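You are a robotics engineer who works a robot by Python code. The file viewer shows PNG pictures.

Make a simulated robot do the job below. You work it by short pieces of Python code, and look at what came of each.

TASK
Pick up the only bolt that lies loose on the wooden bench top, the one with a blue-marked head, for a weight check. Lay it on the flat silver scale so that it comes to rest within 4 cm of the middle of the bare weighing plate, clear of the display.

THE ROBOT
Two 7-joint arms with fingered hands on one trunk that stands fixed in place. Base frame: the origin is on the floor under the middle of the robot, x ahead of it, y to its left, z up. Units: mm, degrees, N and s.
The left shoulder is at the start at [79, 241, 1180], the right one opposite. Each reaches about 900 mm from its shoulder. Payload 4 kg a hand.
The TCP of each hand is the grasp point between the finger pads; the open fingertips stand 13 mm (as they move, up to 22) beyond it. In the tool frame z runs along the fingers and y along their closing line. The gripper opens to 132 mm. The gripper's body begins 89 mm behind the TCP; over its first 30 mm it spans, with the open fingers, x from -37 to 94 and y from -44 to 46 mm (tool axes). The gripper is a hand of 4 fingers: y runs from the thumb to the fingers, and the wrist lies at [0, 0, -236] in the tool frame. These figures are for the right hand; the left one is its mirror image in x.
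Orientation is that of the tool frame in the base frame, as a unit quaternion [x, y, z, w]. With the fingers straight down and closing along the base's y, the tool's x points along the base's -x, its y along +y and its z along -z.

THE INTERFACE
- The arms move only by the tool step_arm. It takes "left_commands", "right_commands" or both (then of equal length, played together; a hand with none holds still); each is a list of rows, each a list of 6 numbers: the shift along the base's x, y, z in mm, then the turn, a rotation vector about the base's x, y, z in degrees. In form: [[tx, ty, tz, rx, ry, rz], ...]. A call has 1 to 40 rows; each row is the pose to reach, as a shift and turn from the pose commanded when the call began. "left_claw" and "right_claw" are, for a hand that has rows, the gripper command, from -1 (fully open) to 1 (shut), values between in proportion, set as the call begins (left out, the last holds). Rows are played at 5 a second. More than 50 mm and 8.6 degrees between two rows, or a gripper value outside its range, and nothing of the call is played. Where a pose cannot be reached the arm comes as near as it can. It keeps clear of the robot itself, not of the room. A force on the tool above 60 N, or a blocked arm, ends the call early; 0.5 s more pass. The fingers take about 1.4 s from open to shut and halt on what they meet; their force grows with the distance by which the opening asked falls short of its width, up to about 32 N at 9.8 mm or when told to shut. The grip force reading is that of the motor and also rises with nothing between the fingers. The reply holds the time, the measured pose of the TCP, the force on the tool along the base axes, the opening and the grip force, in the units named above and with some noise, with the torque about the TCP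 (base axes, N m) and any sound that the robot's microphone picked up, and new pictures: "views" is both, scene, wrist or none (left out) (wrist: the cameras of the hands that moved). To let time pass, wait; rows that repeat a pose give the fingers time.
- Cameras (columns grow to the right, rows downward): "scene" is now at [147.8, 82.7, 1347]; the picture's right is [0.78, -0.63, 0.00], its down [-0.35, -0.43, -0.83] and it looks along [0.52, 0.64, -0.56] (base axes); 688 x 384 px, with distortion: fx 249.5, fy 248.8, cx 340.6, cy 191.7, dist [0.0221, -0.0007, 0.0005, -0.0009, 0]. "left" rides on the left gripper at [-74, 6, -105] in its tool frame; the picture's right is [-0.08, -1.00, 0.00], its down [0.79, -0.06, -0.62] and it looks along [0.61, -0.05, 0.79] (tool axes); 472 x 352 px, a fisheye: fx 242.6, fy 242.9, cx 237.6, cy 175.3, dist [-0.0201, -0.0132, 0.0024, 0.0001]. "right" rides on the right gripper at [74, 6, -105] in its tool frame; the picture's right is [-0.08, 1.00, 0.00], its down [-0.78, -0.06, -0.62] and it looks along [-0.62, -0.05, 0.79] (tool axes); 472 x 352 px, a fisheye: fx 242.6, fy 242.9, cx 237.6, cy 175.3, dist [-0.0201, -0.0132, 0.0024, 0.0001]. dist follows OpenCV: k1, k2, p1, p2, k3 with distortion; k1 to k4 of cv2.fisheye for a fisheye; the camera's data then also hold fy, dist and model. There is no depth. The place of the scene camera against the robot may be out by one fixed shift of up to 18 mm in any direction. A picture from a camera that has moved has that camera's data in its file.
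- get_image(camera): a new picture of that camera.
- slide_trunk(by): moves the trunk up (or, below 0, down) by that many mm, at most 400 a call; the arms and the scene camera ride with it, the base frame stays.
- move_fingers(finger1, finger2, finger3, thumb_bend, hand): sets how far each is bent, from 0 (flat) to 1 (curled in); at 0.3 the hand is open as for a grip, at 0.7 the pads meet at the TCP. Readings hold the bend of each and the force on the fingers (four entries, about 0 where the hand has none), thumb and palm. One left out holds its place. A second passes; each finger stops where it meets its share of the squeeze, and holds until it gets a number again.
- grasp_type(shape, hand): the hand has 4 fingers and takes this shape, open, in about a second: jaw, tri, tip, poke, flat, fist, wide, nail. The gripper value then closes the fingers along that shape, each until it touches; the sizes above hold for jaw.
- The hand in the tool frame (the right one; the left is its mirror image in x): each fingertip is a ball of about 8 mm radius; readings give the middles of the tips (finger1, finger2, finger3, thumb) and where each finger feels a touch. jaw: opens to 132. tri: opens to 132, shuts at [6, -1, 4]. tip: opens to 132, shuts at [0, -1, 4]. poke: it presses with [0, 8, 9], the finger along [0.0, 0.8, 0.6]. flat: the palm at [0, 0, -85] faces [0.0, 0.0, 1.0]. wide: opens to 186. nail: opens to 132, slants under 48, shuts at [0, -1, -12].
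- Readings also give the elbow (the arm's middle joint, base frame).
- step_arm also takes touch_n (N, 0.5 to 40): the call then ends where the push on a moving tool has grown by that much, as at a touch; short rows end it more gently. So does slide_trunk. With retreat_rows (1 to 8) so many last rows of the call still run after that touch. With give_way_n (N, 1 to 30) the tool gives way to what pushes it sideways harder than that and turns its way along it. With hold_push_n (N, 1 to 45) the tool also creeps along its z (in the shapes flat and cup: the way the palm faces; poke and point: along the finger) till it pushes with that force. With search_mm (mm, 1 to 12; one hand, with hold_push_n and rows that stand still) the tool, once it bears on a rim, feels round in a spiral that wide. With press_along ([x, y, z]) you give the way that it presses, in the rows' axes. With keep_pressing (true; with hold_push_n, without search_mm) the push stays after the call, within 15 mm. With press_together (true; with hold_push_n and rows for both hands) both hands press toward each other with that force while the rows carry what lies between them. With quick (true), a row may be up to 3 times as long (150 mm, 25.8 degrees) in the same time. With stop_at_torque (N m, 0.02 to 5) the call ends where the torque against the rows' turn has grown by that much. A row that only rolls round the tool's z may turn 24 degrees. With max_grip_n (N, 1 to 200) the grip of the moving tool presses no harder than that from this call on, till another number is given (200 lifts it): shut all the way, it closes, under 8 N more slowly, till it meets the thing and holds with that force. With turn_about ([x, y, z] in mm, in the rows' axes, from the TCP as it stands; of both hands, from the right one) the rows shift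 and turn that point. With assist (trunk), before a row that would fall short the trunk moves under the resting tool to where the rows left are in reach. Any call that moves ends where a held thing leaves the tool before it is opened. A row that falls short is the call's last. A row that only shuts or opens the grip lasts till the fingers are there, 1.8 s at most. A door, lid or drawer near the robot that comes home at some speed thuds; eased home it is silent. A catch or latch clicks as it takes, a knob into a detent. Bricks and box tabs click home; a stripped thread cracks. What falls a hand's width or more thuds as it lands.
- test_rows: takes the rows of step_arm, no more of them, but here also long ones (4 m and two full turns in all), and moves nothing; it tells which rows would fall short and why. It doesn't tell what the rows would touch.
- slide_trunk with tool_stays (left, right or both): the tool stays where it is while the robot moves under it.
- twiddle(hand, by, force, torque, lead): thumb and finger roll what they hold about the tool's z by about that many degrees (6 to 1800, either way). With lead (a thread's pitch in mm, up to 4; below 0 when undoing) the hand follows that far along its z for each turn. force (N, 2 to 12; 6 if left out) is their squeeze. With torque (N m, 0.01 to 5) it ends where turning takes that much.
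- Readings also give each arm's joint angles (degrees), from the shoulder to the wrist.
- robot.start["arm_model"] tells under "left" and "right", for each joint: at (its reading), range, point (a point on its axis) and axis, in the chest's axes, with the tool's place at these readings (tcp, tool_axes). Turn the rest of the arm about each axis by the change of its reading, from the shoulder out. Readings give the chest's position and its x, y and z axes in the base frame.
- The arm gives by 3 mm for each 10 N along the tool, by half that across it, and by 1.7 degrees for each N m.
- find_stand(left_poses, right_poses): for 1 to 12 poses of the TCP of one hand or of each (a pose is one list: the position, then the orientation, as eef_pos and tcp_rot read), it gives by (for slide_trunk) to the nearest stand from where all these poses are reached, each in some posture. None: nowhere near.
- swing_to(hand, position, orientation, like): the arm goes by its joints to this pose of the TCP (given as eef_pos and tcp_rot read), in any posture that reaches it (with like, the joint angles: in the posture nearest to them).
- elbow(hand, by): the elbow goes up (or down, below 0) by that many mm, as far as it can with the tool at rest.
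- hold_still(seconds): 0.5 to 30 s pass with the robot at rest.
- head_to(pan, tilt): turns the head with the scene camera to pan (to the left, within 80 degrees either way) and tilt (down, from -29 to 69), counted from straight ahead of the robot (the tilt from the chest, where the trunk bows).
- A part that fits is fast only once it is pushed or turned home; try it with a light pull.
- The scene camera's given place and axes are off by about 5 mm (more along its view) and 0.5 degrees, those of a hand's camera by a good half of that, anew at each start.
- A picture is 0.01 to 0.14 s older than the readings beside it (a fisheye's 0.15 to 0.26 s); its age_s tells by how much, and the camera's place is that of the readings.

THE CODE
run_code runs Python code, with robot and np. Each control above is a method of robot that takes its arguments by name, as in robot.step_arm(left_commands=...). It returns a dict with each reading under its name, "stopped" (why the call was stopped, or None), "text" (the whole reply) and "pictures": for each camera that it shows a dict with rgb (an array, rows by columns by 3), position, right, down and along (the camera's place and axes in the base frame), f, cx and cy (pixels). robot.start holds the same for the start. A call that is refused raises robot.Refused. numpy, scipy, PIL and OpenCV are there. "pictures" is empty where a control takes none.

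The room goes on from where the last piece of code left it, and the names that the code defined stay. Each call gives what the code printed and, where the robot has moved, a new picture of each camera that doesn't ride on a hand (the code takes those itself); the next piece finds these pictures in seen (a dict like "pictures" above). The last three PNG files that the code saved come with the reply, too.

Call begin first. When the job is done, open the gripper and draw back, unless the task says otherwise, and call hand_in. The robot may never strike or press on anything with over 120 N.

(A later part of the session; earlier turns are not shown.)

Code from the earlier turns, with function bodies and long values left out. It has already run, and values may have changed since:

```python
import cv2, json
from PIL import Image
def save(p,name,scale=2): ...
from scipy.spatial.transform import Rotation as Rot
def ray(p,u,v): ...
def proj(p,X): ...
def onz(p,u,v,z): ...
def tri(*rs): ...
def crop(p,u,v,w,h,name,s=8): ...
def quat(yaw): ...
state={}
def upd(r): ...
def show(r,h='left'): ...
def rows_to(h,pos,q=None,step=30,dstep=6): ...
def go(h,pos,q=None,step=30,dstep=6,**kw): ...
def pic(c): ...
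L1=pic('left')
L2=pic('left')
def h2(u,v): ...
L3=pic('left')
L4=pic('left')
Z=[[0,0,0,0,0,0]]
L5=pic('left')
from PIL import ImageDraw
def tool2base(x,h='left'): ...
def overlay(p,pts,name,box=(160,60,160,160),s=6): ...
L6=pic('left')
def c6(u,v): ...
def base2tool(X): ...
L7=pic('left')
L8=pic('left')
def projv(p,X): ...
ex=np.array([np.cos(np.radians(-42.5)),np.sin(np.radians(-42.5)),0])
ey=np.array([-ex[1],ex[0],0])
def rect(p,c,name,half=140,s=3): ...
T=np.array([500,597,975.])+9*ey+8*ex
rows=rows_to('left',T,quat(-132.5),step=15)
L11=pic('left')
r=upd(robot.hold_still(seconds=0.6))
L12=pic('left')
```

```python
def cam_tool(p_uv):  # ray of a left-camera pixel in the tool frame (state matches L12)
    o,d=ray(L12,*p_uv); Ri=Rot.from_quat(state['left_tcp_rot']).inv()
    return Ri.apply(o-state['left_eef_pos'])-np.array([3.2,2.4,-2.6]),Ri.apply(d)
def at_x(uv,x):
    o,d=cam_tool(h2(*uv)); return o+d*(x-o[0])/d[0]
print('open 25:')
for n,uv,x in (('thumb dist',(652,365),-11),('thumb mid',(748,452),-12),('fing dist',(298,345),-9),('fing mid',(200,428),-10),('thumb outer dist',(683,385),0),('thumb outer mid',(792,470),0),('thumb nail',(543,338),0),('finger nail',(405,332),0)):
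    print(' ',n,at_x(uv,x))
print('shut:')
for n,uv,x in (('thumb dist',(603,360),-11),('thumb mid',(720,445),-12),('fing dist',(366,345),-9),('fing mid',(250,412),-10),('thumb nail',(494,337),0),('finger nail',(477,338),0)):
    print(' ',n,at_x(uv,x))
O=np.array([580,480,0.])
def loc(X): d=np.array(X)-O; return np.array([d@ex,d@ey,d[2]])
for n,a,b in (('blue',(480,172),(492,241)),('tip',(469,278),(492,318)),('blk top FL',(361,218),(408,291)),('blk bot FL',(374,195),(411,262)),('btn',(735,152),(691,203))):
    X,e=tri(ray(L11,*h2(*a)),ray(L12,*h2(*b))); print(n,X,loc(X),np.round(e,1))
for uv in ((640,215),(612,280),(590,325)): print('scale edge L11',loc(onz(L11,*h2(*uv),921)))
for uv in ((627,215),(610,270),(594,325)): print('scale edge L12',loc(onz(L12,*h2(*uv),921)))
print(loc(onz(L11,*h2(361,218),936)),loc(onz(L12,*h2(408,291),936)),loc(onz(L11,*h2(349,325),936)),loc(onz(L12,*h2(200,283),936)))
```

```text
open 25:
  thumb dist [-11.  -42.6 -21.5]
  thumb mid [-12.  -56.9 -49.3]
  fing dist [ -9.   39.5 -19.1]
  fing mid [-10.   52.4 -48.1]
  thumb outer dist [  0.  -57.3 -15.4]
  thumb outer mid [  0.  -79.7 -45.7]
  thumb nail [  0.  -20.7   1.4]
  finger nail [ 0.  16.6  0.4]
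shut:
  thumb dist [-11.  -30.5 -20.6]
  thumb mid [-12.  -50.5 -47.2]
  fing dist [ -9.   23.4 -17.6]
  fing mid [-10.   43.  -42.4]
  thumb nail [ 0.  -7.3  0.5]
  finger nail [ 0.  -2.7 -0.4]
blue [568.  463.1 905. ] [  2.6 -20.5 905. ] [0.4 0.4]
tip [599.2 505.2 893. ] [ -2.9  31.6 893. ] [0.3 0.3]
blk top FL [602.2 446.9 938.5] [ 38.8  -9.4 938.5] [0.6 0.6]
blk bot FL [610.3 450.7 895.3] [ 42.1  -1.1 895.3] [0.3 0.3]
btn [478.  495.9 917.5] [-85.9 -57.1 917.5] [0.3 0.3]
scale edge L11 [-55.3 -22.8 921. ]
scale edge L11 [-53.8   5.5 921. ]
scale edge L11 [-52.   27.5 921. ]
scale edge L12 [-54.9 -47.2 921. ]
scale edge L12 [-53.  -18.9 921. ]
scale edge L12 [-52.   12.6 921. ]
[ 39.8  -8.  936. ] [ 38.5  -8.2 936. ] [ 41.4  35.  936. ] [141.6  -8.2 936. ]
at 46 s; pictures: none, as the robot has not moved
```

```python
def base(l): return O+l[0]*ex+l[1]*ey+np.array([0,0,l[2]])
print('marker',loc(onz(L12,*h2(424,497),908)),loc(onz(L12,*h2(300,492),908)))
r=upd(robot.grasp_type(shape='tip',hand='left'))
rows=rows_to('left',base([-1,-2,970]),quat(-38)); print(robot.test_rows(left_commands=rows)['text'])
r=go('left',base([-1,-2,970]),quat(-38),left_claw=0.04); show(r)
r=upd(robot.hold_still(seconds=0.6))
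L13=pic('left'); save(L13,'left.png')
```

```text
marker [ 32.2 183.3 908. ] [130.3 193.1 908. ]
every row is in reach
left fingertips at the last pose, as now bent (base frame): [[660.0, 545.0, 982.0], [622.0, 534.0, 964.0], [622.0, 572.0, 980.0], [535.0, 424.0, 964.0]]
stopped None | clock 50.1
  eef_pos [579.1, 480.4, 970.7]
  tcp_rot [0.326, 0.945, -0.003, -0.003]
  contact_force [0.1, 0.9, 0.6]
  gripper_width 63.3
  grip_force 0.1
  finger forces [0.0, 0.0, 0.0, 0.1, 0.0, 0.0]
  fingertips [[-22.4, 100.6, -11.4], [-0.2, 39.4, 5.1], [22.8, 100.3, -9.9], [0.3, -43.2, 3.7]]
  joint angles [150.5, -9.2, -61.2, 88.9, 49.4, -74.3, -11.7]
  elbow [422.6, 212.0, 1274.8]
at 51 s; pictures: scene, left.png
```

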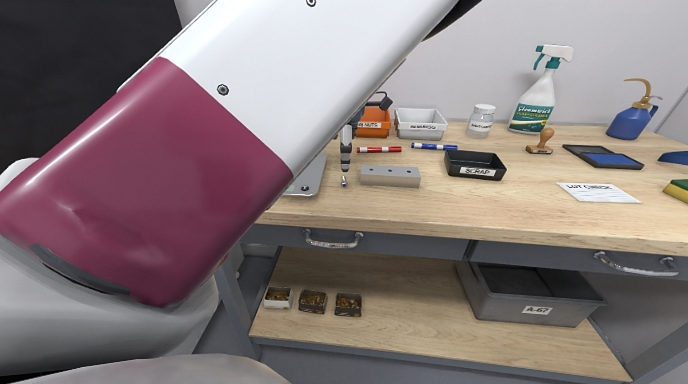

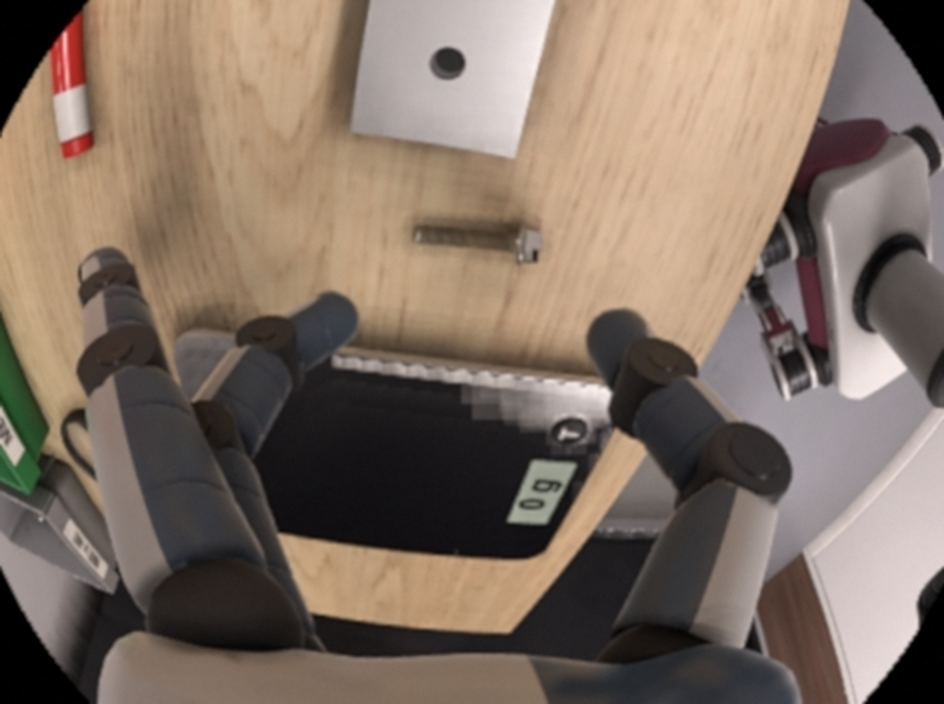

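```python
from scipy.optimize import least_squares
# nominal camera axes in tool frame from the current picture
Rt=Rot.from_quat(state['left_tcp_rot']).as_matrix()
def axes(p): return np.stack([p['right'],p['down'],p['along']],1)
Ct=Rt.T@axes(L13); ct=Rt.T@(L13['position']-state['left_eef_pos']); print(ct)
def corr(p,x):
    A=axes(p); RT=A@np.linalg.inv(Ct); q=dict(p)
    A2=A@Rot.from_rotvec(x[3:6],degrees=True).as_matrix()
    q['position']=p['position']+RT@x[:3]; q['right'],q['down'],q['along']=A2.T
    return q
def toolpt(p,xt):
    RT=axes(p)@np.linalg.inv(Ct); return p['position']+RT@(np.array(xt)-ct)
obs={
 'btn':[(L1,h2(460,81)),(L2,h2(690,166)),(L11,h2(735,152)),(L12,h2(691,203)),(L13,h2(570,431))],
 'hole3':[(L1,h2(187,108)),(L2,h2(396,148)),(L3,h2(531,417)),(L4,h2(661,478)),(L5,h2(623,467)),(L11,h2(286,274)),(L13,h2(448,62))],
 'hole1':[(L1,h2(95,72)),(L2,h2(254,81)),(L3,h2(413,365)),(L4,h2(575,443)),(L5,h2(561,446)),(L11,h2(100,243))],
 'corner':[(L1,h2(840,283)),(L2,h2(915,335)),(L3,h2(895,452)),(L4,h2(915,479)),(L13,h2(510,633))],
 'd1':[(L1,h2(510,86)),(L2,h2(728,175)),(L11,h2(793,149)),(L12,h2(742,189)),(L13,h2(576,462))],
 'd3':[(L1,h2(575,168)),(L2,h2(763,253)),(L11,h2(860,244)),(L12,h2(818,256)),(L13,h2(507,522))],
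 'blkFL':[(L1,h2(237,79)),(L2,h2(458,130)),(L11,h2(361,218)),(L12,h2(408,291)),(L13,h2(514,157))],
 'blue0':[(L3,(140+358/12-.5,50+120/12-.5)),(L4,(240+398/12-.5,100+155/12-.5)),(L5,c6(485,139)),(L6,c6(493,267)),(L7,c6(492,460)),(L8,c6(494,511))],
}
tips=[(L6,[0,19.4,-11],c6(215,722)),(L6,[0,-22.3,-12],c6(725,762)),(L13,[0,39.4,5],h2(334,316)),(L13,[0,-43,3.7],h2(615,338))]
names=list(obs); X0=np.array([tri(*[ray(p,*uv) for p,uv in obs[n]])[0] for n in names])
def res(x):
    out=[]
    for i,n in enumerate(names):
        for p,uv in obs[n]: out+=list(proj(corr(p,x),x[6+3*i:9+3*i])-uv)
    for p,xt,uv in tips: out+=list(0.5*(proj(corr(p,x),toolpt(p,xt))-uv))
    out+=list(x[:3]/3)+list(x[3:6]/0.4)
    return np.array(out)
sol=least_squares(res,np.r_[np.zeros(6),X0.ravel()],loss='soft_l1'); cx_=sol.x[:6]
print(np.round(cx_,2).tolist(),np.sqrt(np.mean(res(sol.x)**2)))
for i,n in enumerate(names): print(n,sol.x[6+3*i:9+3*i],loc(sol.x[6+3*i:9+3*i]))
for p,xt,uv in tips: print(proj(corr(p,cx_),toolpt(p,xt))-uv)
c11,c12,c13=[corr(p,cx_) for p in (L11,L12,L13)]
H,e=tri(ray(c11,*h2(480,172)),ray(c12,*h2(492,241)),ray(c13,*h2(542,246))); print('head',H,loc(H),base2tool(H),np.round(e,1))
E,e=tri(ray(c11,*h2(469,276)),ray(c12,*h2(492,316)),ray(c13,*h2(415,236))); print('end',E,loc(E),base2tool(E),np.round(e,1))
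crop(L13,195,100,90,45,'a.png',12)
```

```text
[ -74.2    5.6 -105.5]
[-3.86, -0.85, -0.2, -0.07, 0.12, -0.05] 2.6390180157888086
btn [475.8 491.6 921.9] [-84.7 -61.9 921.9]
hole3 [638.9 446.7 932.7] [ 66.   15.2 932.7]
hole1 [702.1 383.2 933.1] [155.5  11.1 933.1]
corner [176.5 698.7 902.2] [-445.2 -111.4  902.2]
d1 [448.6 501.1 919.5] [-111.1  -73.2  919.5]
d3 [420.2 560.  920.9] [-171.9  -49.   920.9]
blkFL [603.  446.9 930.1] [ 39.3  -8.9 930.1]
blue0 [697.8 230.2 914.7] [ 255.6 -104.6  914.7]
[ 1.  -0.7]
[-2.4 -1.2]
[-1.1  1.5]
[1.4 0.8]
head [563.2 458.2 913.3] [  2.3 -27.4 913.3] [ -1.8 -26.   57.3] [0.9 0.9 0.5]
end [590.9 496.4 905.9] [ -3.   19.4 905.9] [-0.1 21.2 64.4] [1.1 0.9 0.8]
at 51 s; pictures: a.png
```

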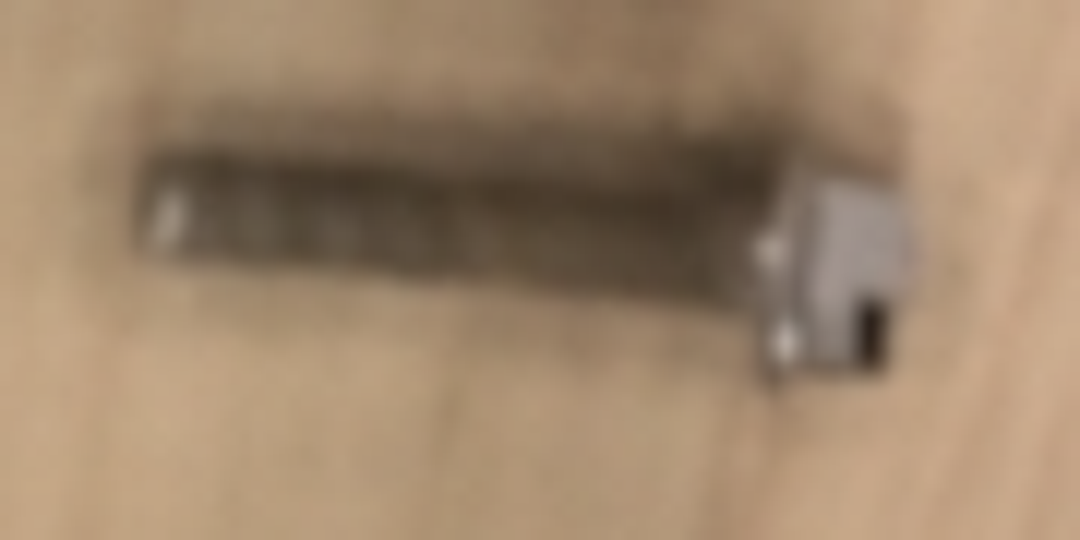

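```python
M=(H+E)/2+np.array([0.6,0.8,0])
r=go('left',[M[0],M[1],940],quat(-36.5),step=10,touch_n=3); show(r)
r=upd(robot.hold_still(seconds=0.5))
L14=pic('left'); save(L14,'left.png')
if not r['stopped']:
    r=go('left',[M[0],M[1],918],quat(-36.5),step=5,touch_n=2); show(r)
    r=upd(robot.hold_still(seconds=0.5))
    L15=pic('left'); overlay(L15,[],'b.png',box=(140,90,200,140))
```

```text
stopped None | clock 52.4
  eef_pos [577.5, 478.1, 940.0]
  tcp_rot [0.311, 0.951, 0.003, -0.001]
  contact_force [-0.2, -1.0, 0.1]
  gripper_width 63.3
  grip_force 0.2
  finger forces [0.1, 0.0, 0.0, 0.0, 0.0, 0.1]
  fingertips [[-22.4, 100.6, -11.4], [-0.2, 39.4, 5.1], [22.8, 100.3, -9.9], [0.3, -43.2, 3.7]]
  joint angles [148.1, -9.9, -60.2, 91.9, 52.5, -70.3, -12.0]
  elbow [431.9, 209.3, 1262.3]
stopped None | clock 54.2
  eef_pos [577.8, 477.3, 918.8]
  tcp_rot [0.313, 0.95, 0.0, 0.002]
  contact_force [0.0, -0.5, 0.1]
  gripper_width 63.3
  grip_force 0.1
  finger forces [0.1, 0.1, 0.1, 0.1, 0.0, 0.1]
  fingertips [[-22.4, 100.6, -11.4], [-0.2, 39.4, 5.1], [22.8, 100.3, -9.9], [0.3, -43.2, 3.7]]
  joint angles [147.0, -9.1, -58.5, 93.0, 53.8, -67.7, -13.1]
  elbow [436.0, 214.7, 1259.5]
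at 55 s; pictures: scene, left.png, b.png
```

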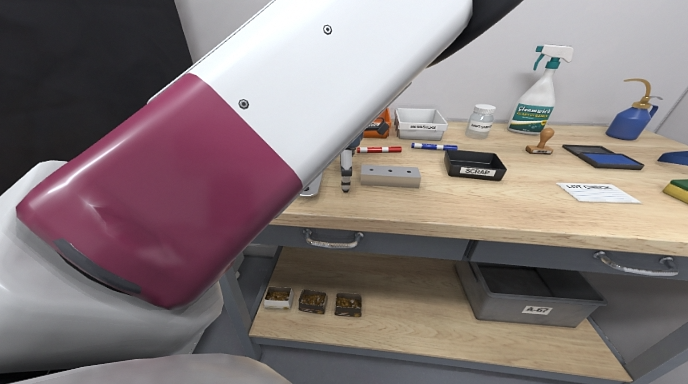

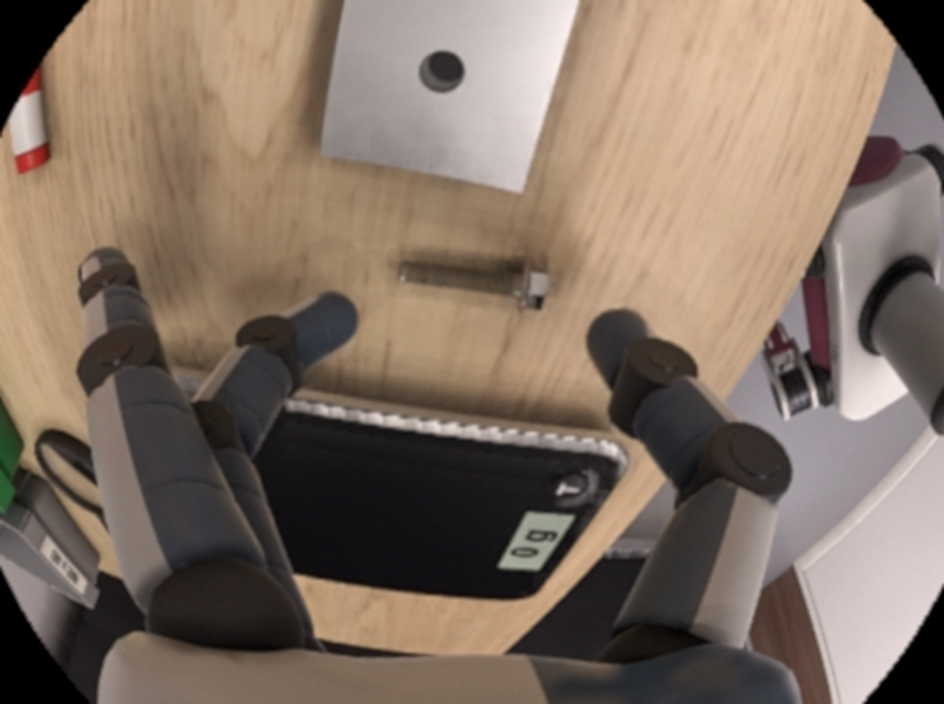

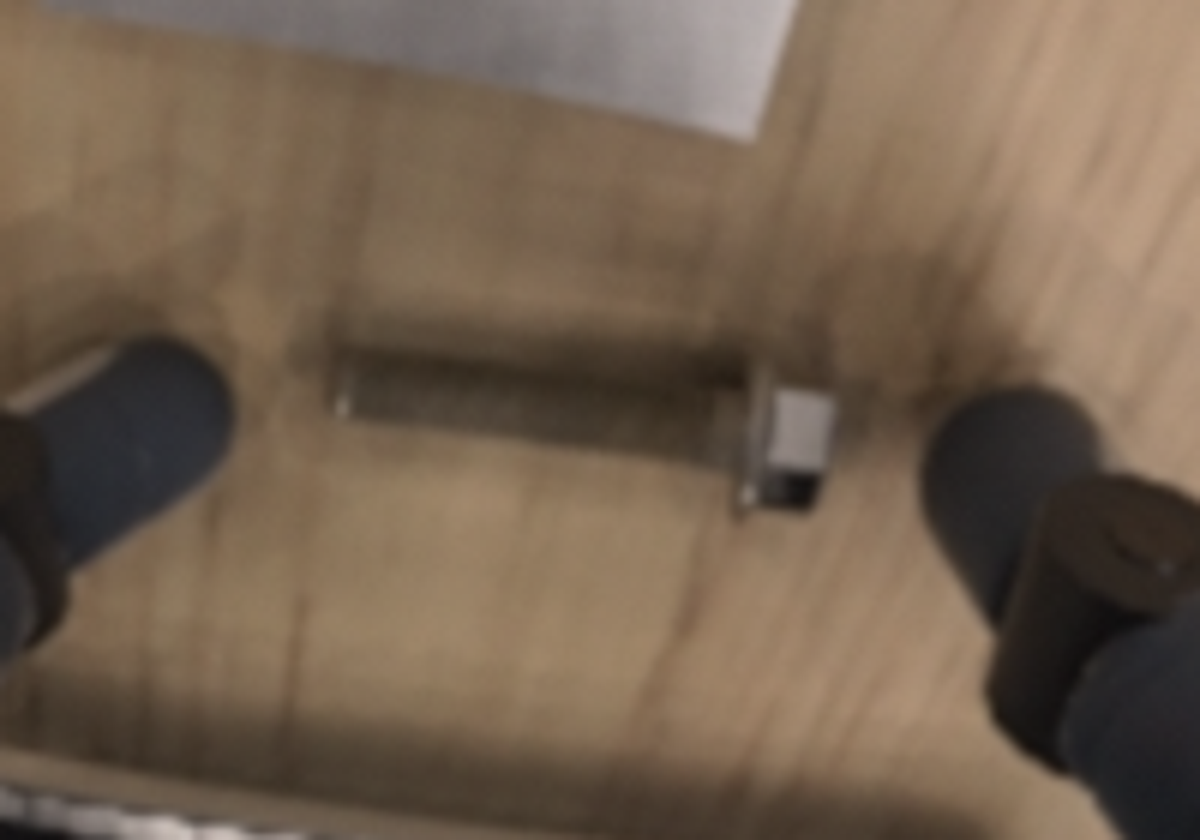

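```python
r=upd(robot.step_arm(left_commands=[[0,0,-z,0,0,0] for z in np.arange(1,10.1,1)],touch_n=1.5)); show(r)
r=upd(robot.hold_still(seconds=0.5)); print(r['left_mean force'],r['left_eef_pos'],r['left_finger forces'])
L15=pic('left'); overlay(L15,[],'b.png',box=(140,90,200,140))
```

```text
stopped stopped in row 6 (left hand): the force on the tool changed by as much as was asked; the commanded pose now lies on the row's line, as far along as the tool got | clock 56.5
  eef_pos [577.4, 478.3, 913.2]
  tcp_rot [0.313, 0.95, 0.0, 0.002]
  contact_force [-0.4, 0.4, -0.3]
  gripper_width 63.7
  grip_force 0.1
  finger forces [0.0, 0.4, 0.1, 0.0, 0.0, 0.0]
  fingertips [[-22.4, 100.6, -11.4], [-0.2, 39.4, 5.1], [22.8, 100.3, -9.9], [0.3, -43.2, 3.7]]
  joint angles [146.8, -9.0, -58.1, 93.2, 54.0, -67.1, -13.2]
  elbow [435.1, 215.3, 1255.3]
[0.09, 0.13, 0.25] [577.4, 478.3, 913.2] [0.1, 0.2, 0.0, 0.1, 0.0, 0.0]
at 57 s; pictures: scene, b.png
```

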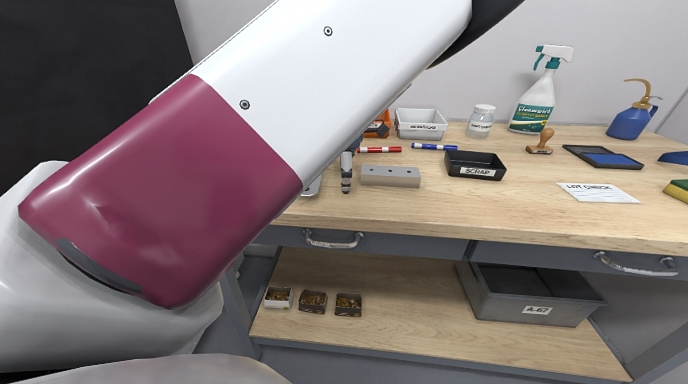

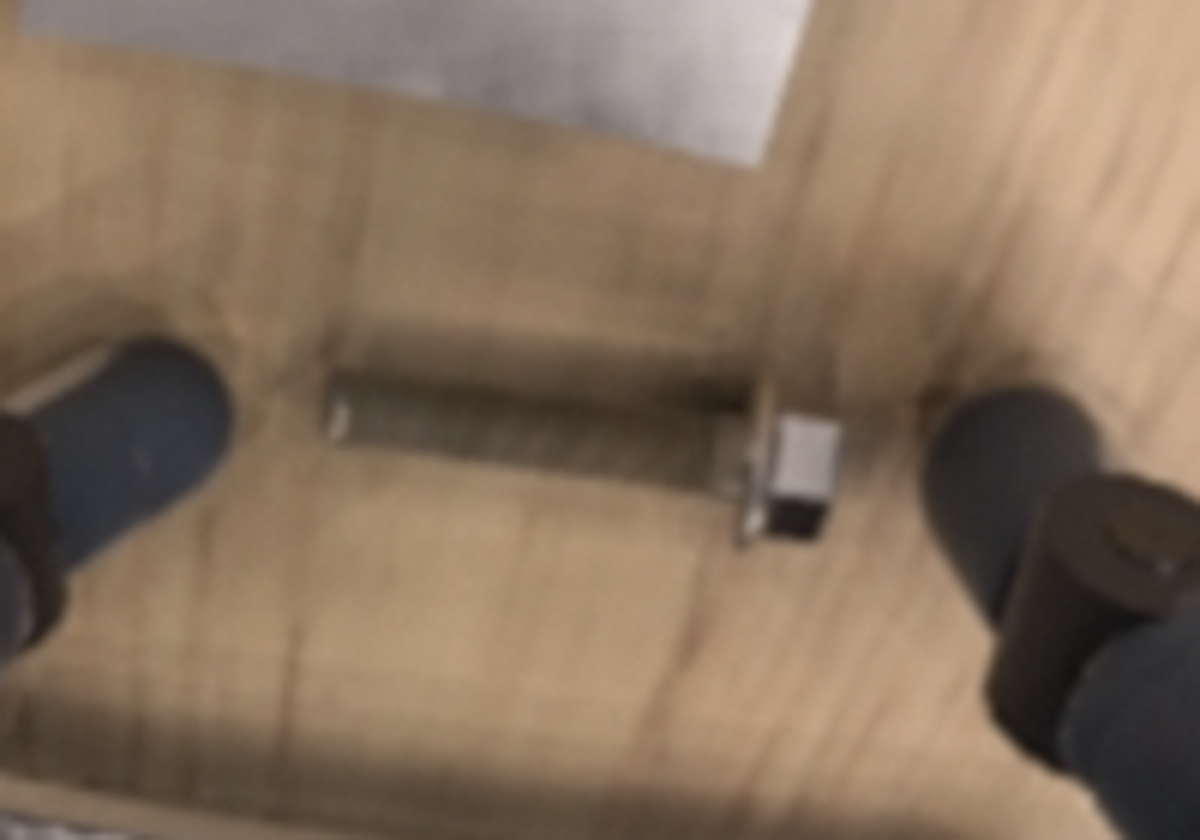

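```python
d=-1.0*ex+np.array([0,0,0.3])
r=upd(robot.step_arm(left_commands=[list(d)+[0,0,0]]*2))
r=upd(robot.step_arm(left_commands=Z*10,left_claw=-1+2*(1-38/132),max_grip_n=3)); show(r)
print([l for l in r['text'].split('\n') if 'touch' in l or 'sound' in l])
L16=pic('left'); overlay(L16,[],'b.png',box=(140,90,200,140))
```

```text
stopped None | clock 60.1
  eef_pos [577.2, 478.3, 914.0]
  tcp_rot [0.313, 0.95, 0.0, 0.002]
  contact_force [-1.0, 0.3, 0.1]
  gripper_width 45.1
  grip_force 3.4
  finger forces [0.0, 2.6, 0.1, 0.1, 2.8, 0.1]
  fingertips [[-23.1, 91.0, -3.0], [-0.1, 29.7, 4.9], [23.3, 95.1, -4.8], [-0.4, -31.8, 3.1]]
  joint angles [146.8, -8.9, -58.2, 93.2, 54.0, -67.1, -13.3]
  elbow [435.1, 215.3, 1255.3]
['left_touch: [-, [0.1, 23.3, 6.7], -, [-0.3, -24.2, 3.6]]']
at 60 s; pictures: scene, b.png
```

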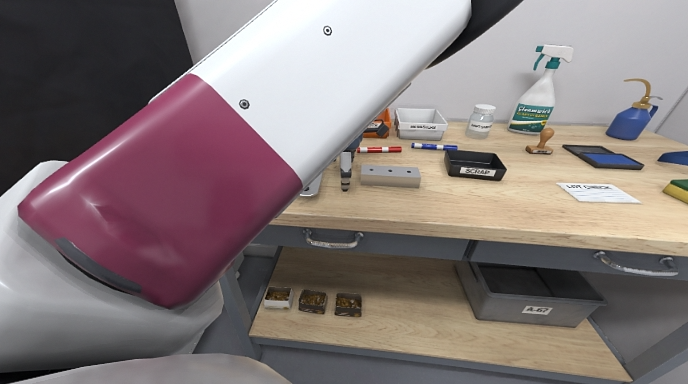

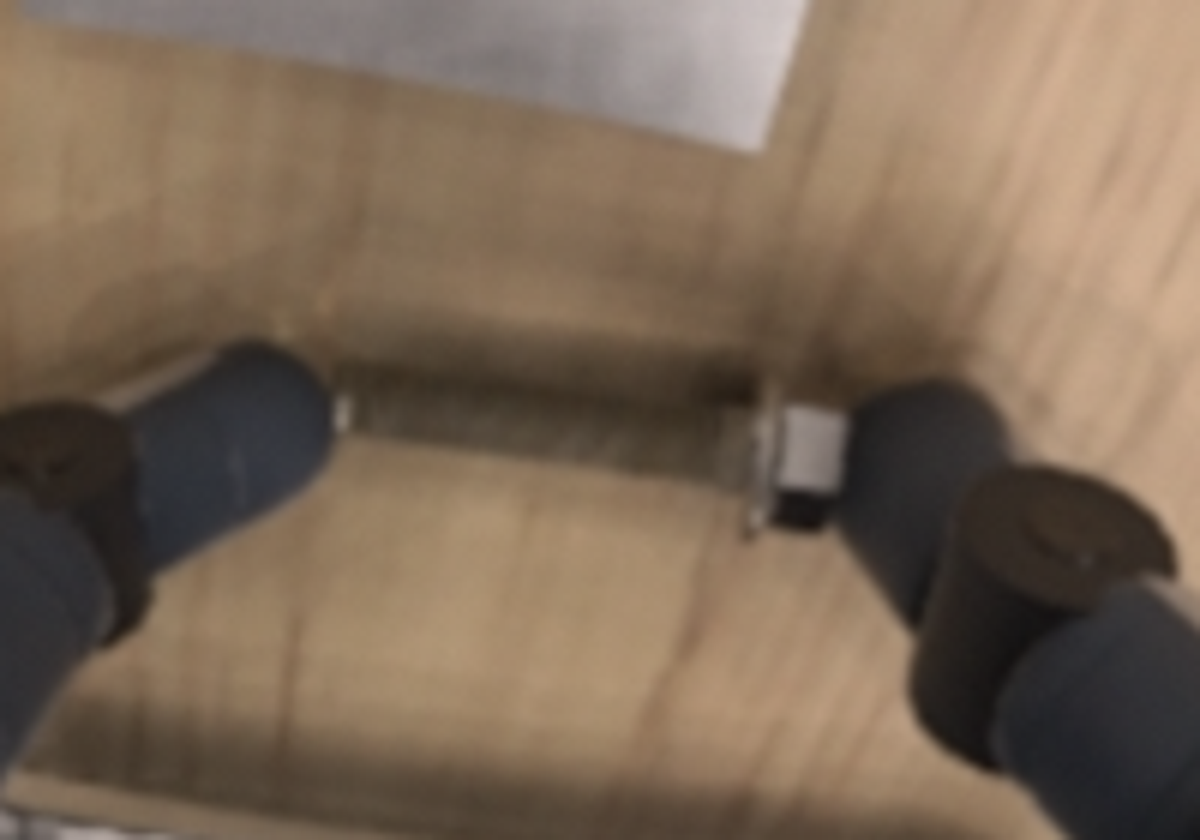

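```python
def touch(r): return [l for l in r['text'].split('\n') if 'left_touch' in l or 'sound' in l]
r=upd(robot.step_arm(left_commands=[[0,0,z,0,0,0] for z in (2,4,4)])); print(r['stopped'],r['left_eef_pos'],r['left_gripper_width'],r['left_finger forces'],touch(r))
ims=[]
for i in range(4):
    p=pic('left'); ims.append(p['rgb'][135:190,180:300])
    if i<3:
        r=upd(robot.hold_still(seconds=3.3)); print(r['stopped'],r['left_gripper_width'],r['left_finger forces'],touch(r))
Image.fromarray(np.vstack([np.hstack(ims[:2]),np.hstack(ims[2:])])).resize((240*6,110*6),Image.BICUBIC).save('b.png')
g=[cv2.cvtColor(i,cv2.COLOR_RGB2GRAY).astype(float) for i in ims]
print([np.abs(a-g[0]).mean() for a in g])
```

```text
None [576.6, 478.2, 918.4] 42.0 [0.0, 1.7, 0.1, 0.0, 1.4, 0.0] ['left_touch: [-, [0.3, 24.9, 10.8], -, [0.1, -22.9, 5.6]]']
None 39.5 [0.0, 2.9, 0.0, 0.1, 2.6, 0.1] ['left_touch: [-, [0.6, 24.8, 13.3], -, [-0.3, -22.0, 5.1]]']
None 39.5 [0.1, 3.0, 0.0, 0.1, 2.5, 0.1] ['left_touch: [-, [1.2, 25.2, 12.8], -, [0.1, -22.3, 4.0]]']
None 39.5 [0.0, 3.0, 0.0, 0.1, 2.4, 0.0] ['left_touch: [-, [1.1, 24.4, 13.4], -, [-0.5, -22.2, 5.1]]']
[np.float64(0.0), np.float64(6.654848484848485), np.float64(6.369545454545454), np.float64(9.264242424242424)]
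at 71 s; pictures: scene, b.png
```

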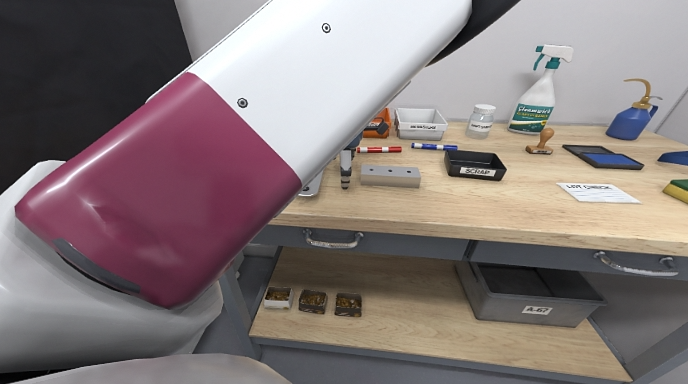

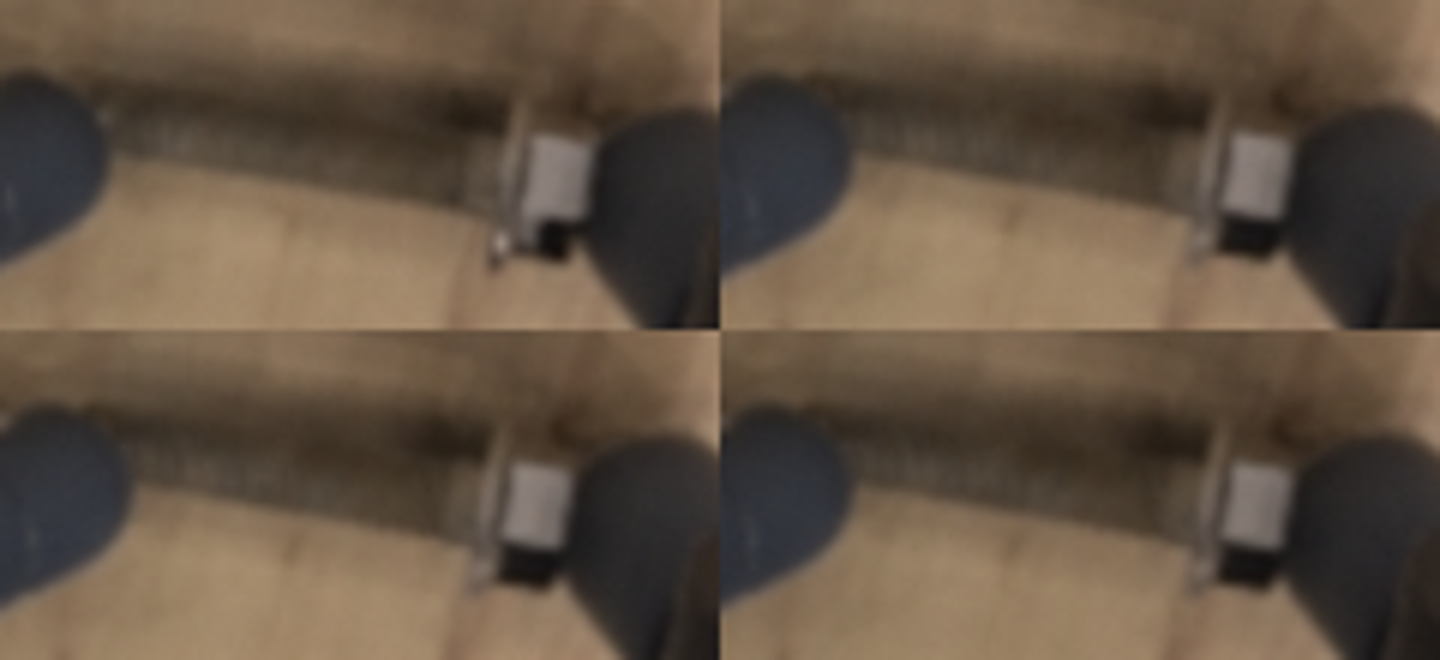

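```python
def claw(w): return 1-2*w/132
r=upd(robot.step_arm(left_commands=Z*5,left_claw=claw(60)))
r=upd(robot.step_arm(left_commands=[[0,0,-z,0,0,0] for z in (1.5,3,4.2,4.2)],touch_n=1.5)); show(r)
L15=pic('left'); overlay(L15,[],'a.png',box=(140,90,200,140))
r=upd(robot.step_arm(left_commands=Z*8,left_claw=claw(44),max_grip_n=1.5)); show(r); print(touch(r))
L16=pic('left'); overlay(L16,[],'b.png',box=(140,90,200,140))
```

```text
stopped stopped in row 4 (left hand): the force on the tool changed by as much as was asked; the commanded pose now lies on the row's line, as far along as the tool got | clock 74.2
  eef_pos [576.8, 478.2, 914.8]
  tcp_rot [0.313, 0.95, 0.0, 0.002]
  contact_force [-0.9, 0.8, 0.4]
  gripper_width 59.4
  grip_force 0.0
  finger forces [0.0, 0.1, 0.0, 0.0, 0.0, 0.0]
  fingertips [[-22.8, 102.1, -11.9], [0.0, 37.9, 5.2], [22.8, 102.4, -11.4], [-0.4, -39.2, 4.4]]
  joint angles [146.9, -8.9, -58.1, 93.3, 53.8, -67.0, -13.3]
  elbow [436.4, 213.6, 1258.2]
stopped None | clock 76.6
  eef_pos [576.9, 478.3, 914.9]
  tcp_rot [0.313, 0.95, 0.0, 0.002]
  contact_force [0.5, -0.5, 0.1]
  gripper_width 45.9
  grip_force 1.7
  finger forces [0.1, 1.0, 0.0, 0.0, 1.1, 0.0]
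  fingertips [[-23.2, 99.4, -8.7], [0.0, 30.5, 5.1], [23.4, 97.2, -7.9], [-0.3, -33.7, 3.9]]
  joint angles [146.9, -8.9, -58.1, 93.2, 53.8, -67.1, -13.3]
  elbow [436.4, 213.6, 1258.2]
['left_touch: [-, [0.5, 24.7, 7.1], -, [0.1, -24.0, 5.0]]']
at 77 s; pictures: scene, a.png, b.png
```

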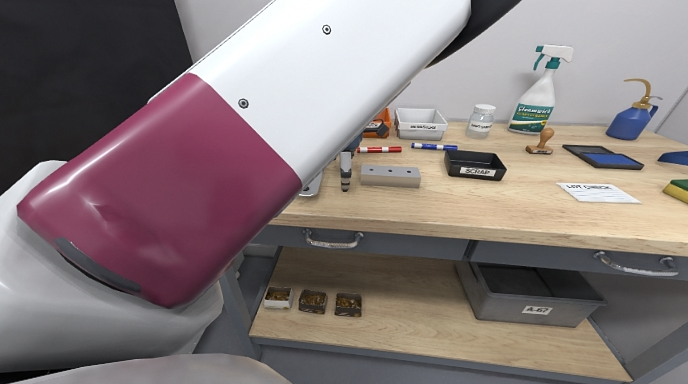

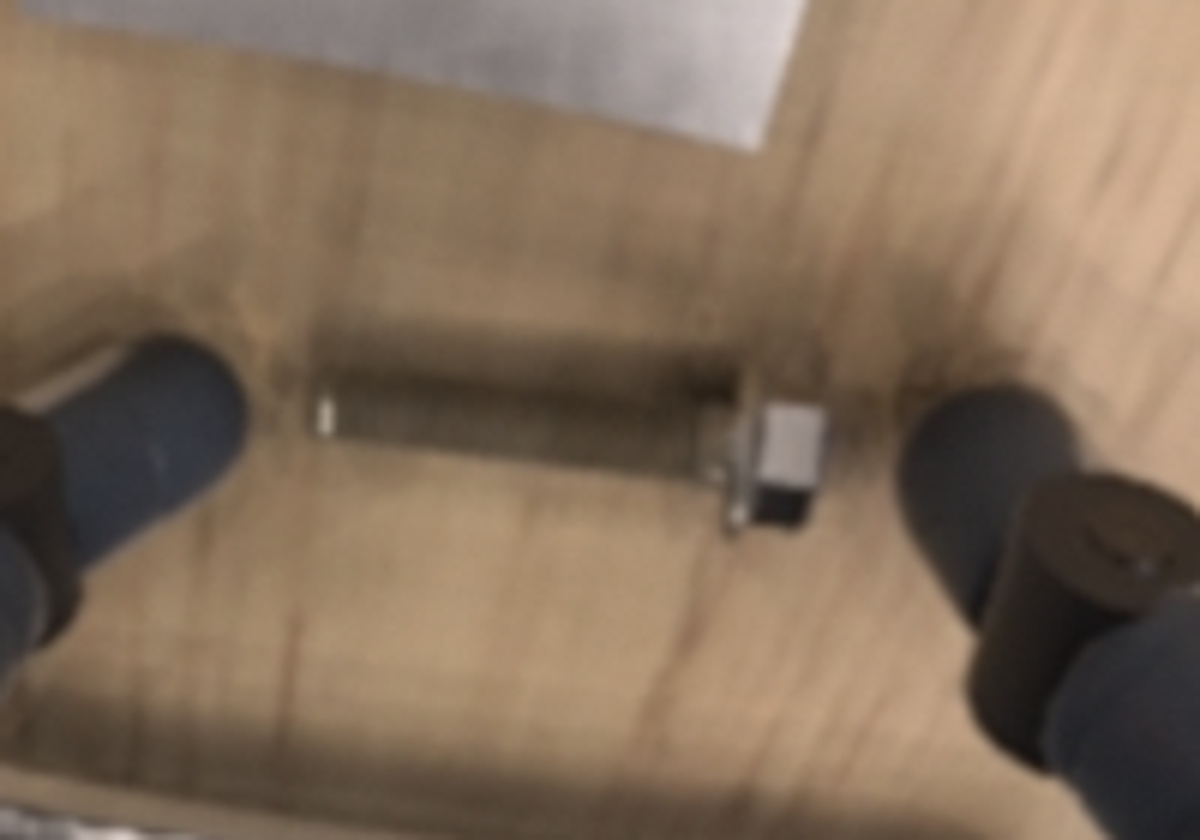

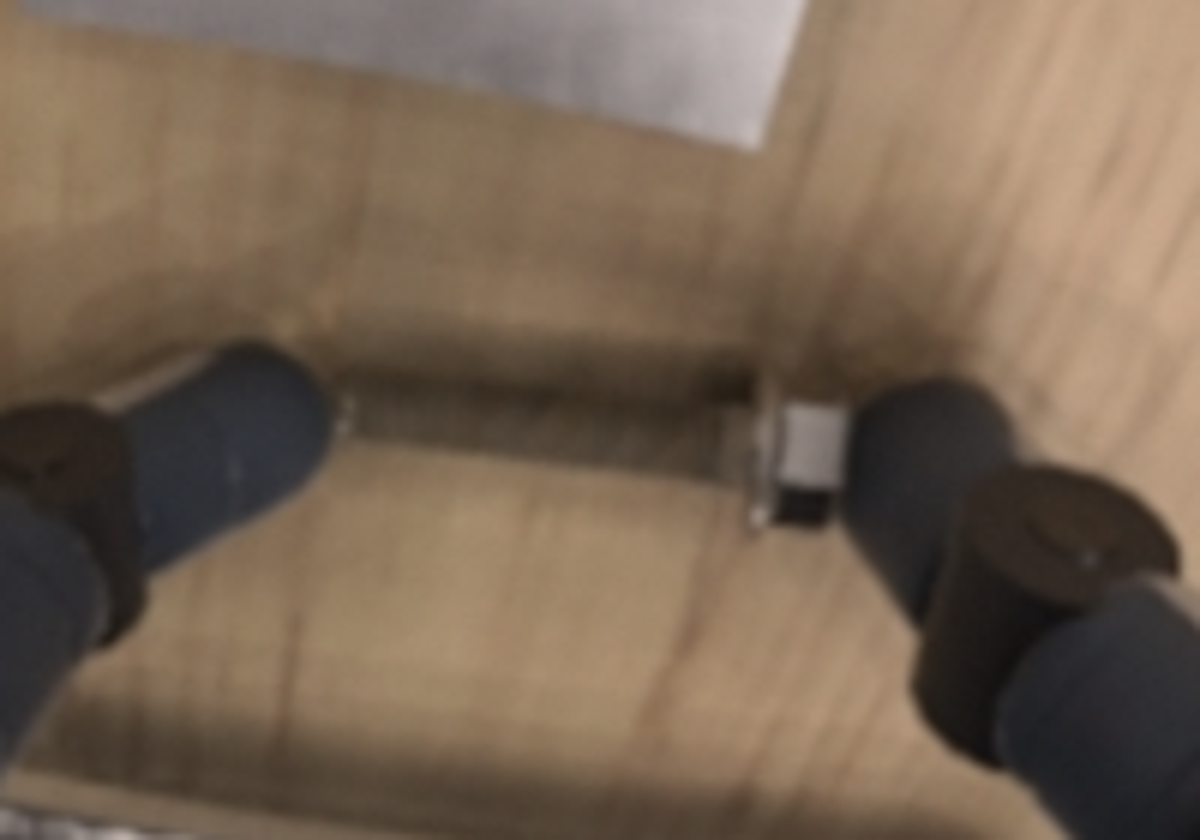

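```python
ims=[]
for k in range(2):
    d=4.5*ex-31*ey
    r=upd(robot.step_arm(left_commands=[list(d*(i+1)/8)+[0,0,0] for i in range(8)],touch_n=4))
    print(r['stopped'],loc(r['left_eef_pos']),r['left_gripper_width'],r['left_finger forces'],touch(r))
    if r['stopped'] or r['left_gripper_width']<44.3: break
r=upd(robot.hold_still(seconds=0.5))
L17=pic('left'); save(L17,'left.png')
```

```text
None [  3.7 -34.3 914.5] 45.2 [0.0, 1.1, 0.0, 0.1, 1.1, 0.0] ['left_touch: [-, [0.6, 24.3, 7.1], -, [-0.4, -24.1, 5.5]]']
None [  8.3 -65.3 915.4] 45.1 [0.0, 1.1, 0.0, 0.1, 1.2, 0.1] ['left_touch: [-, [-0.8, 23.8, 8.3], -, [-0.6, -23.6, 4.8]]']
at 81 s; pictures: scene, left.png
```

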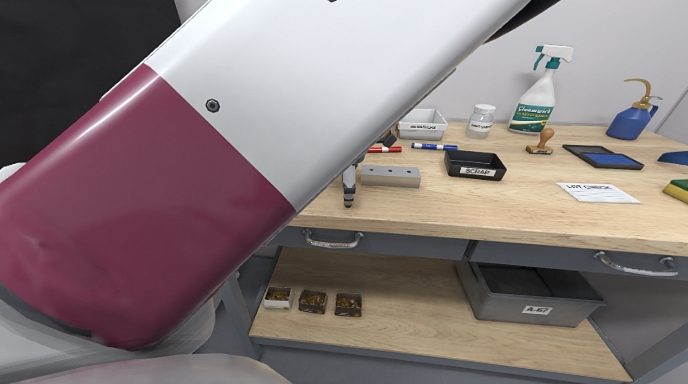

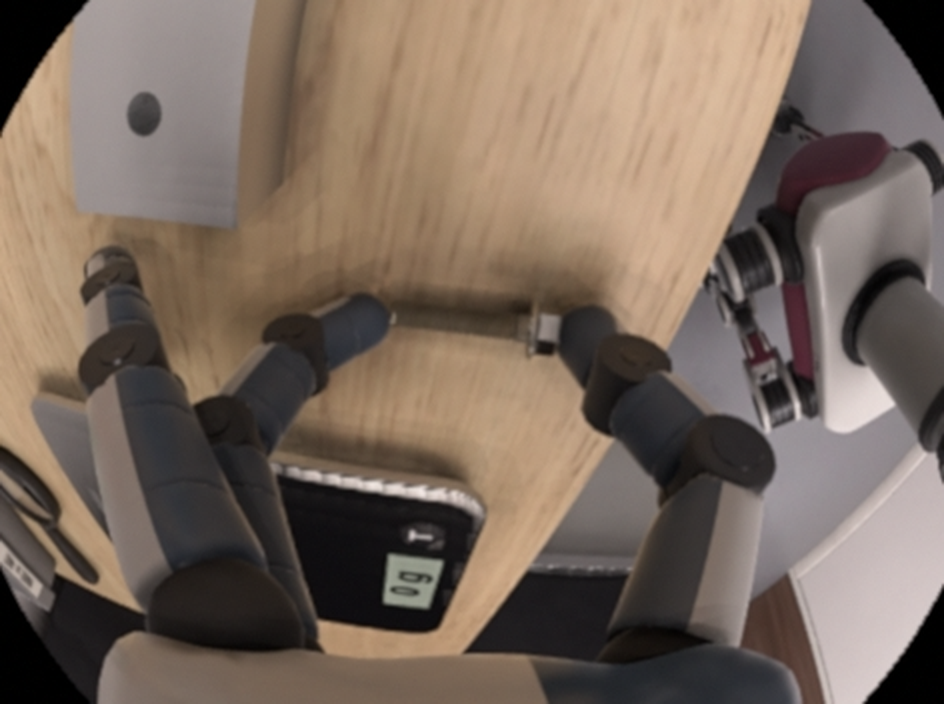

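```python
B=tool2base([0,0,8]); print(B,loc(B))
r=upd(robot.step_arm(left_commands=Z*6,left_claw=claw(60)))
p0=np.array(state['left_eef_pos'])
r=go('left',p0+[0,0,65],None,step=10); 
r=upd(robot.hold_still(seconds=0.5)); L18=pic('left')
r=upd(robot.grasp_type(shape='nail',hand='left'))
rows=rows_to('left',[B[0],B[1],960],quat(-126.5)); print(robot.test_rows(left_commands=rows)['text'])
r=go('left',[B[0],B[1],980],quat(-126.5),left_claw=claw(24),max_grip_n=5)
r=go('left',[B[0],B[1],955],quat(-126.5),step=10); show(r)
r=upd(robot.hold_still(seconds=0.6)); L19=pic('left'); save(L18,'a.png'); save(L19,'left.png')
```

```text
[542.  426.4 907.4] [  8.2 -65.2 907.4]
every row is in reach
left fingertips at the last pose, as now bent (base frame): [[611.0, 348.0, 973.0], [600.0, 385.0, 956.0], [636.0, 387.0, 971.0], [484.0, 471.0, 956.0]]
stopped None | clock 91.1
  eef_pos [540.7, 425.0, 954.3]
  tcp_rot [0.894, 0.448, -0.002, -0.001]
  contact_force [-0.3, -0.3, 0.0]
  gripper_width 23.7
  grip_force 0.1
  finger forces [0.0, 0.1, 0.0, 0.1, 0.0, 0.0]
  fingertips [[-22.8, 101.1, -10.8], [-0.1, 20.3, -11.2], [23.4, 97.8, -7.8], [-0.6, -21.8, -12.2]]
  joint angles [167.9, -7.1, -40.1, 104.4, 31.5, -56.5, -88.0]
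  elbow [357.3, 219.8, 1345.6]
at 92 s; pictures: scene, a.png, left.png
```

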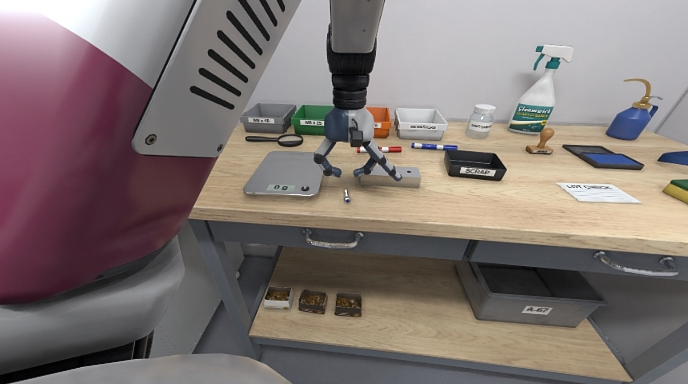

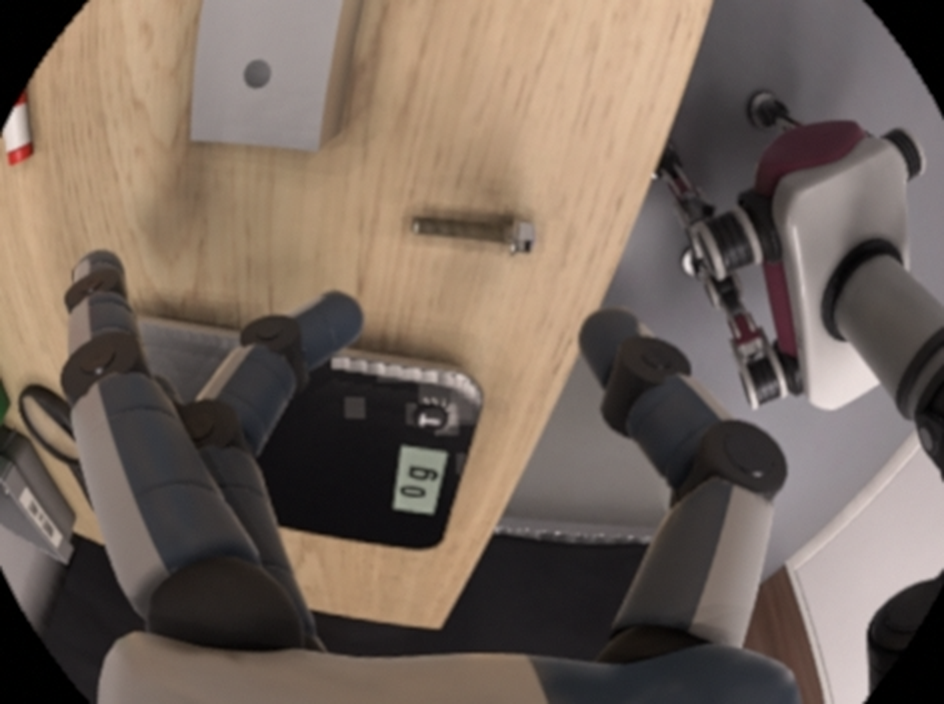

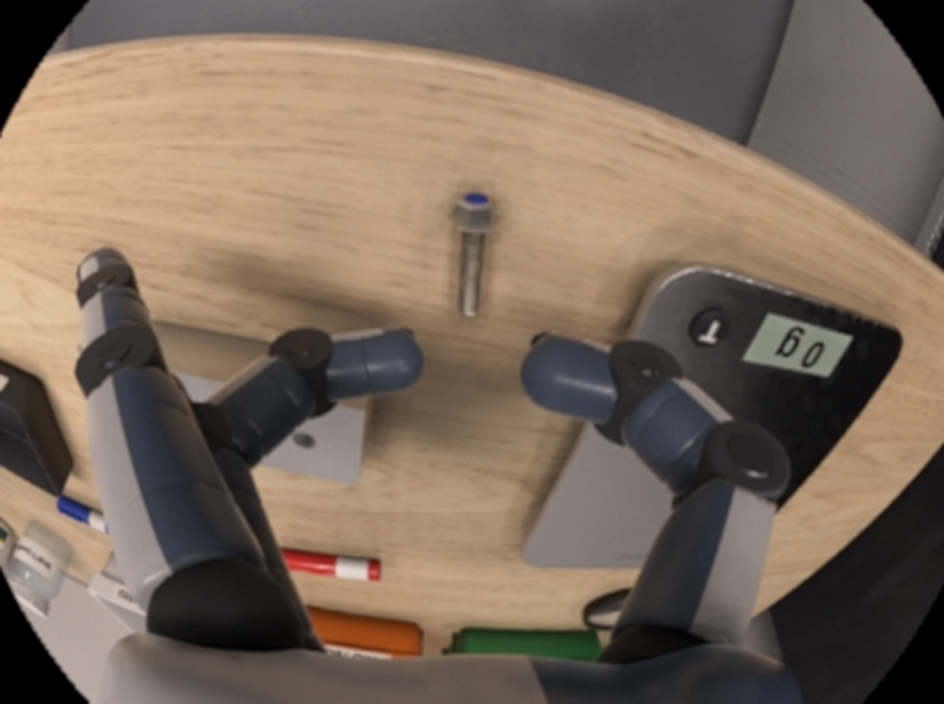

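```python
c18,c19=corr(L18,cx_),corr(L19,cx_)
H,e=tri(ray(c18,*h2(534,237)),ray(c19,*h2(476,199))); print('head',H,loc(H),base2tool(H),np.round(e,1))
E,e=tri(ray(c18,*h2(413,226)),ray(c19,*h2(469,312))); print('end',E,loc(E),base2tool(E),np.round(e,1))
a=(E-H); a[2]=0; a/=np.linalg.norm(a); ang=np.degrees(np.arctan2(a[1],a[0])); print(ang)
n=np.array([a[1],-a[0],0])
G=H+a*19.5+n*1.5; print(G,loc(G))
qg=quat(ang-180)
r=go('left',[G[0],G[1],925],qg,step=10,touch_n=3); 
r=go('left',[G[0],G[1],903],qg,step=6,touch_n=3); show(r)
r=upd(robot.hold_still(seconds=0.5)); L20=pic('left'); save(L20,'left.png'); overlay(L20,[],'b.png',box=(160,90,160,160))
```

```text
head [527.5 407.4 910.7] [ 10.3 -89.  910.7] [-22.    0.3  43.7] [0.5 0.5]
end [555.4 447.2 904.6] [  4.  -40.8 904.6] [26.7 -1.1 49.7] [0. 0.]
54.99203815639432
[539.9 422.5 910.7] [  9.3 -69.5 910.7]
stopped None | clock 95.0
  eef_pos [541.4, 423.1, 902.3]
  tcp_rot [0.887, 0.462, -0.002, 0.001]
  contact_force [0.2, 0.0, 0.9]
  gripper_width 23.7
  grip_force 0.0
  finger forces [0.0, 0.0, 0.0, 0.0, 0.0, 0.1]
  fingertips [[-22.8, 101.1, -10.8], [-0.1, 20.3, -11.2], [23.3, 102.4, -12.0], [-0.6, -21.8, -12.2]]
  joint angles [164.6, -5.2, -37.5, 107.8, 34.8, -48.9, -88.6]
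  elbow [375.7, 231.5, 1330.7]
at 95 s; pictures: scene, left.png, b.png
```

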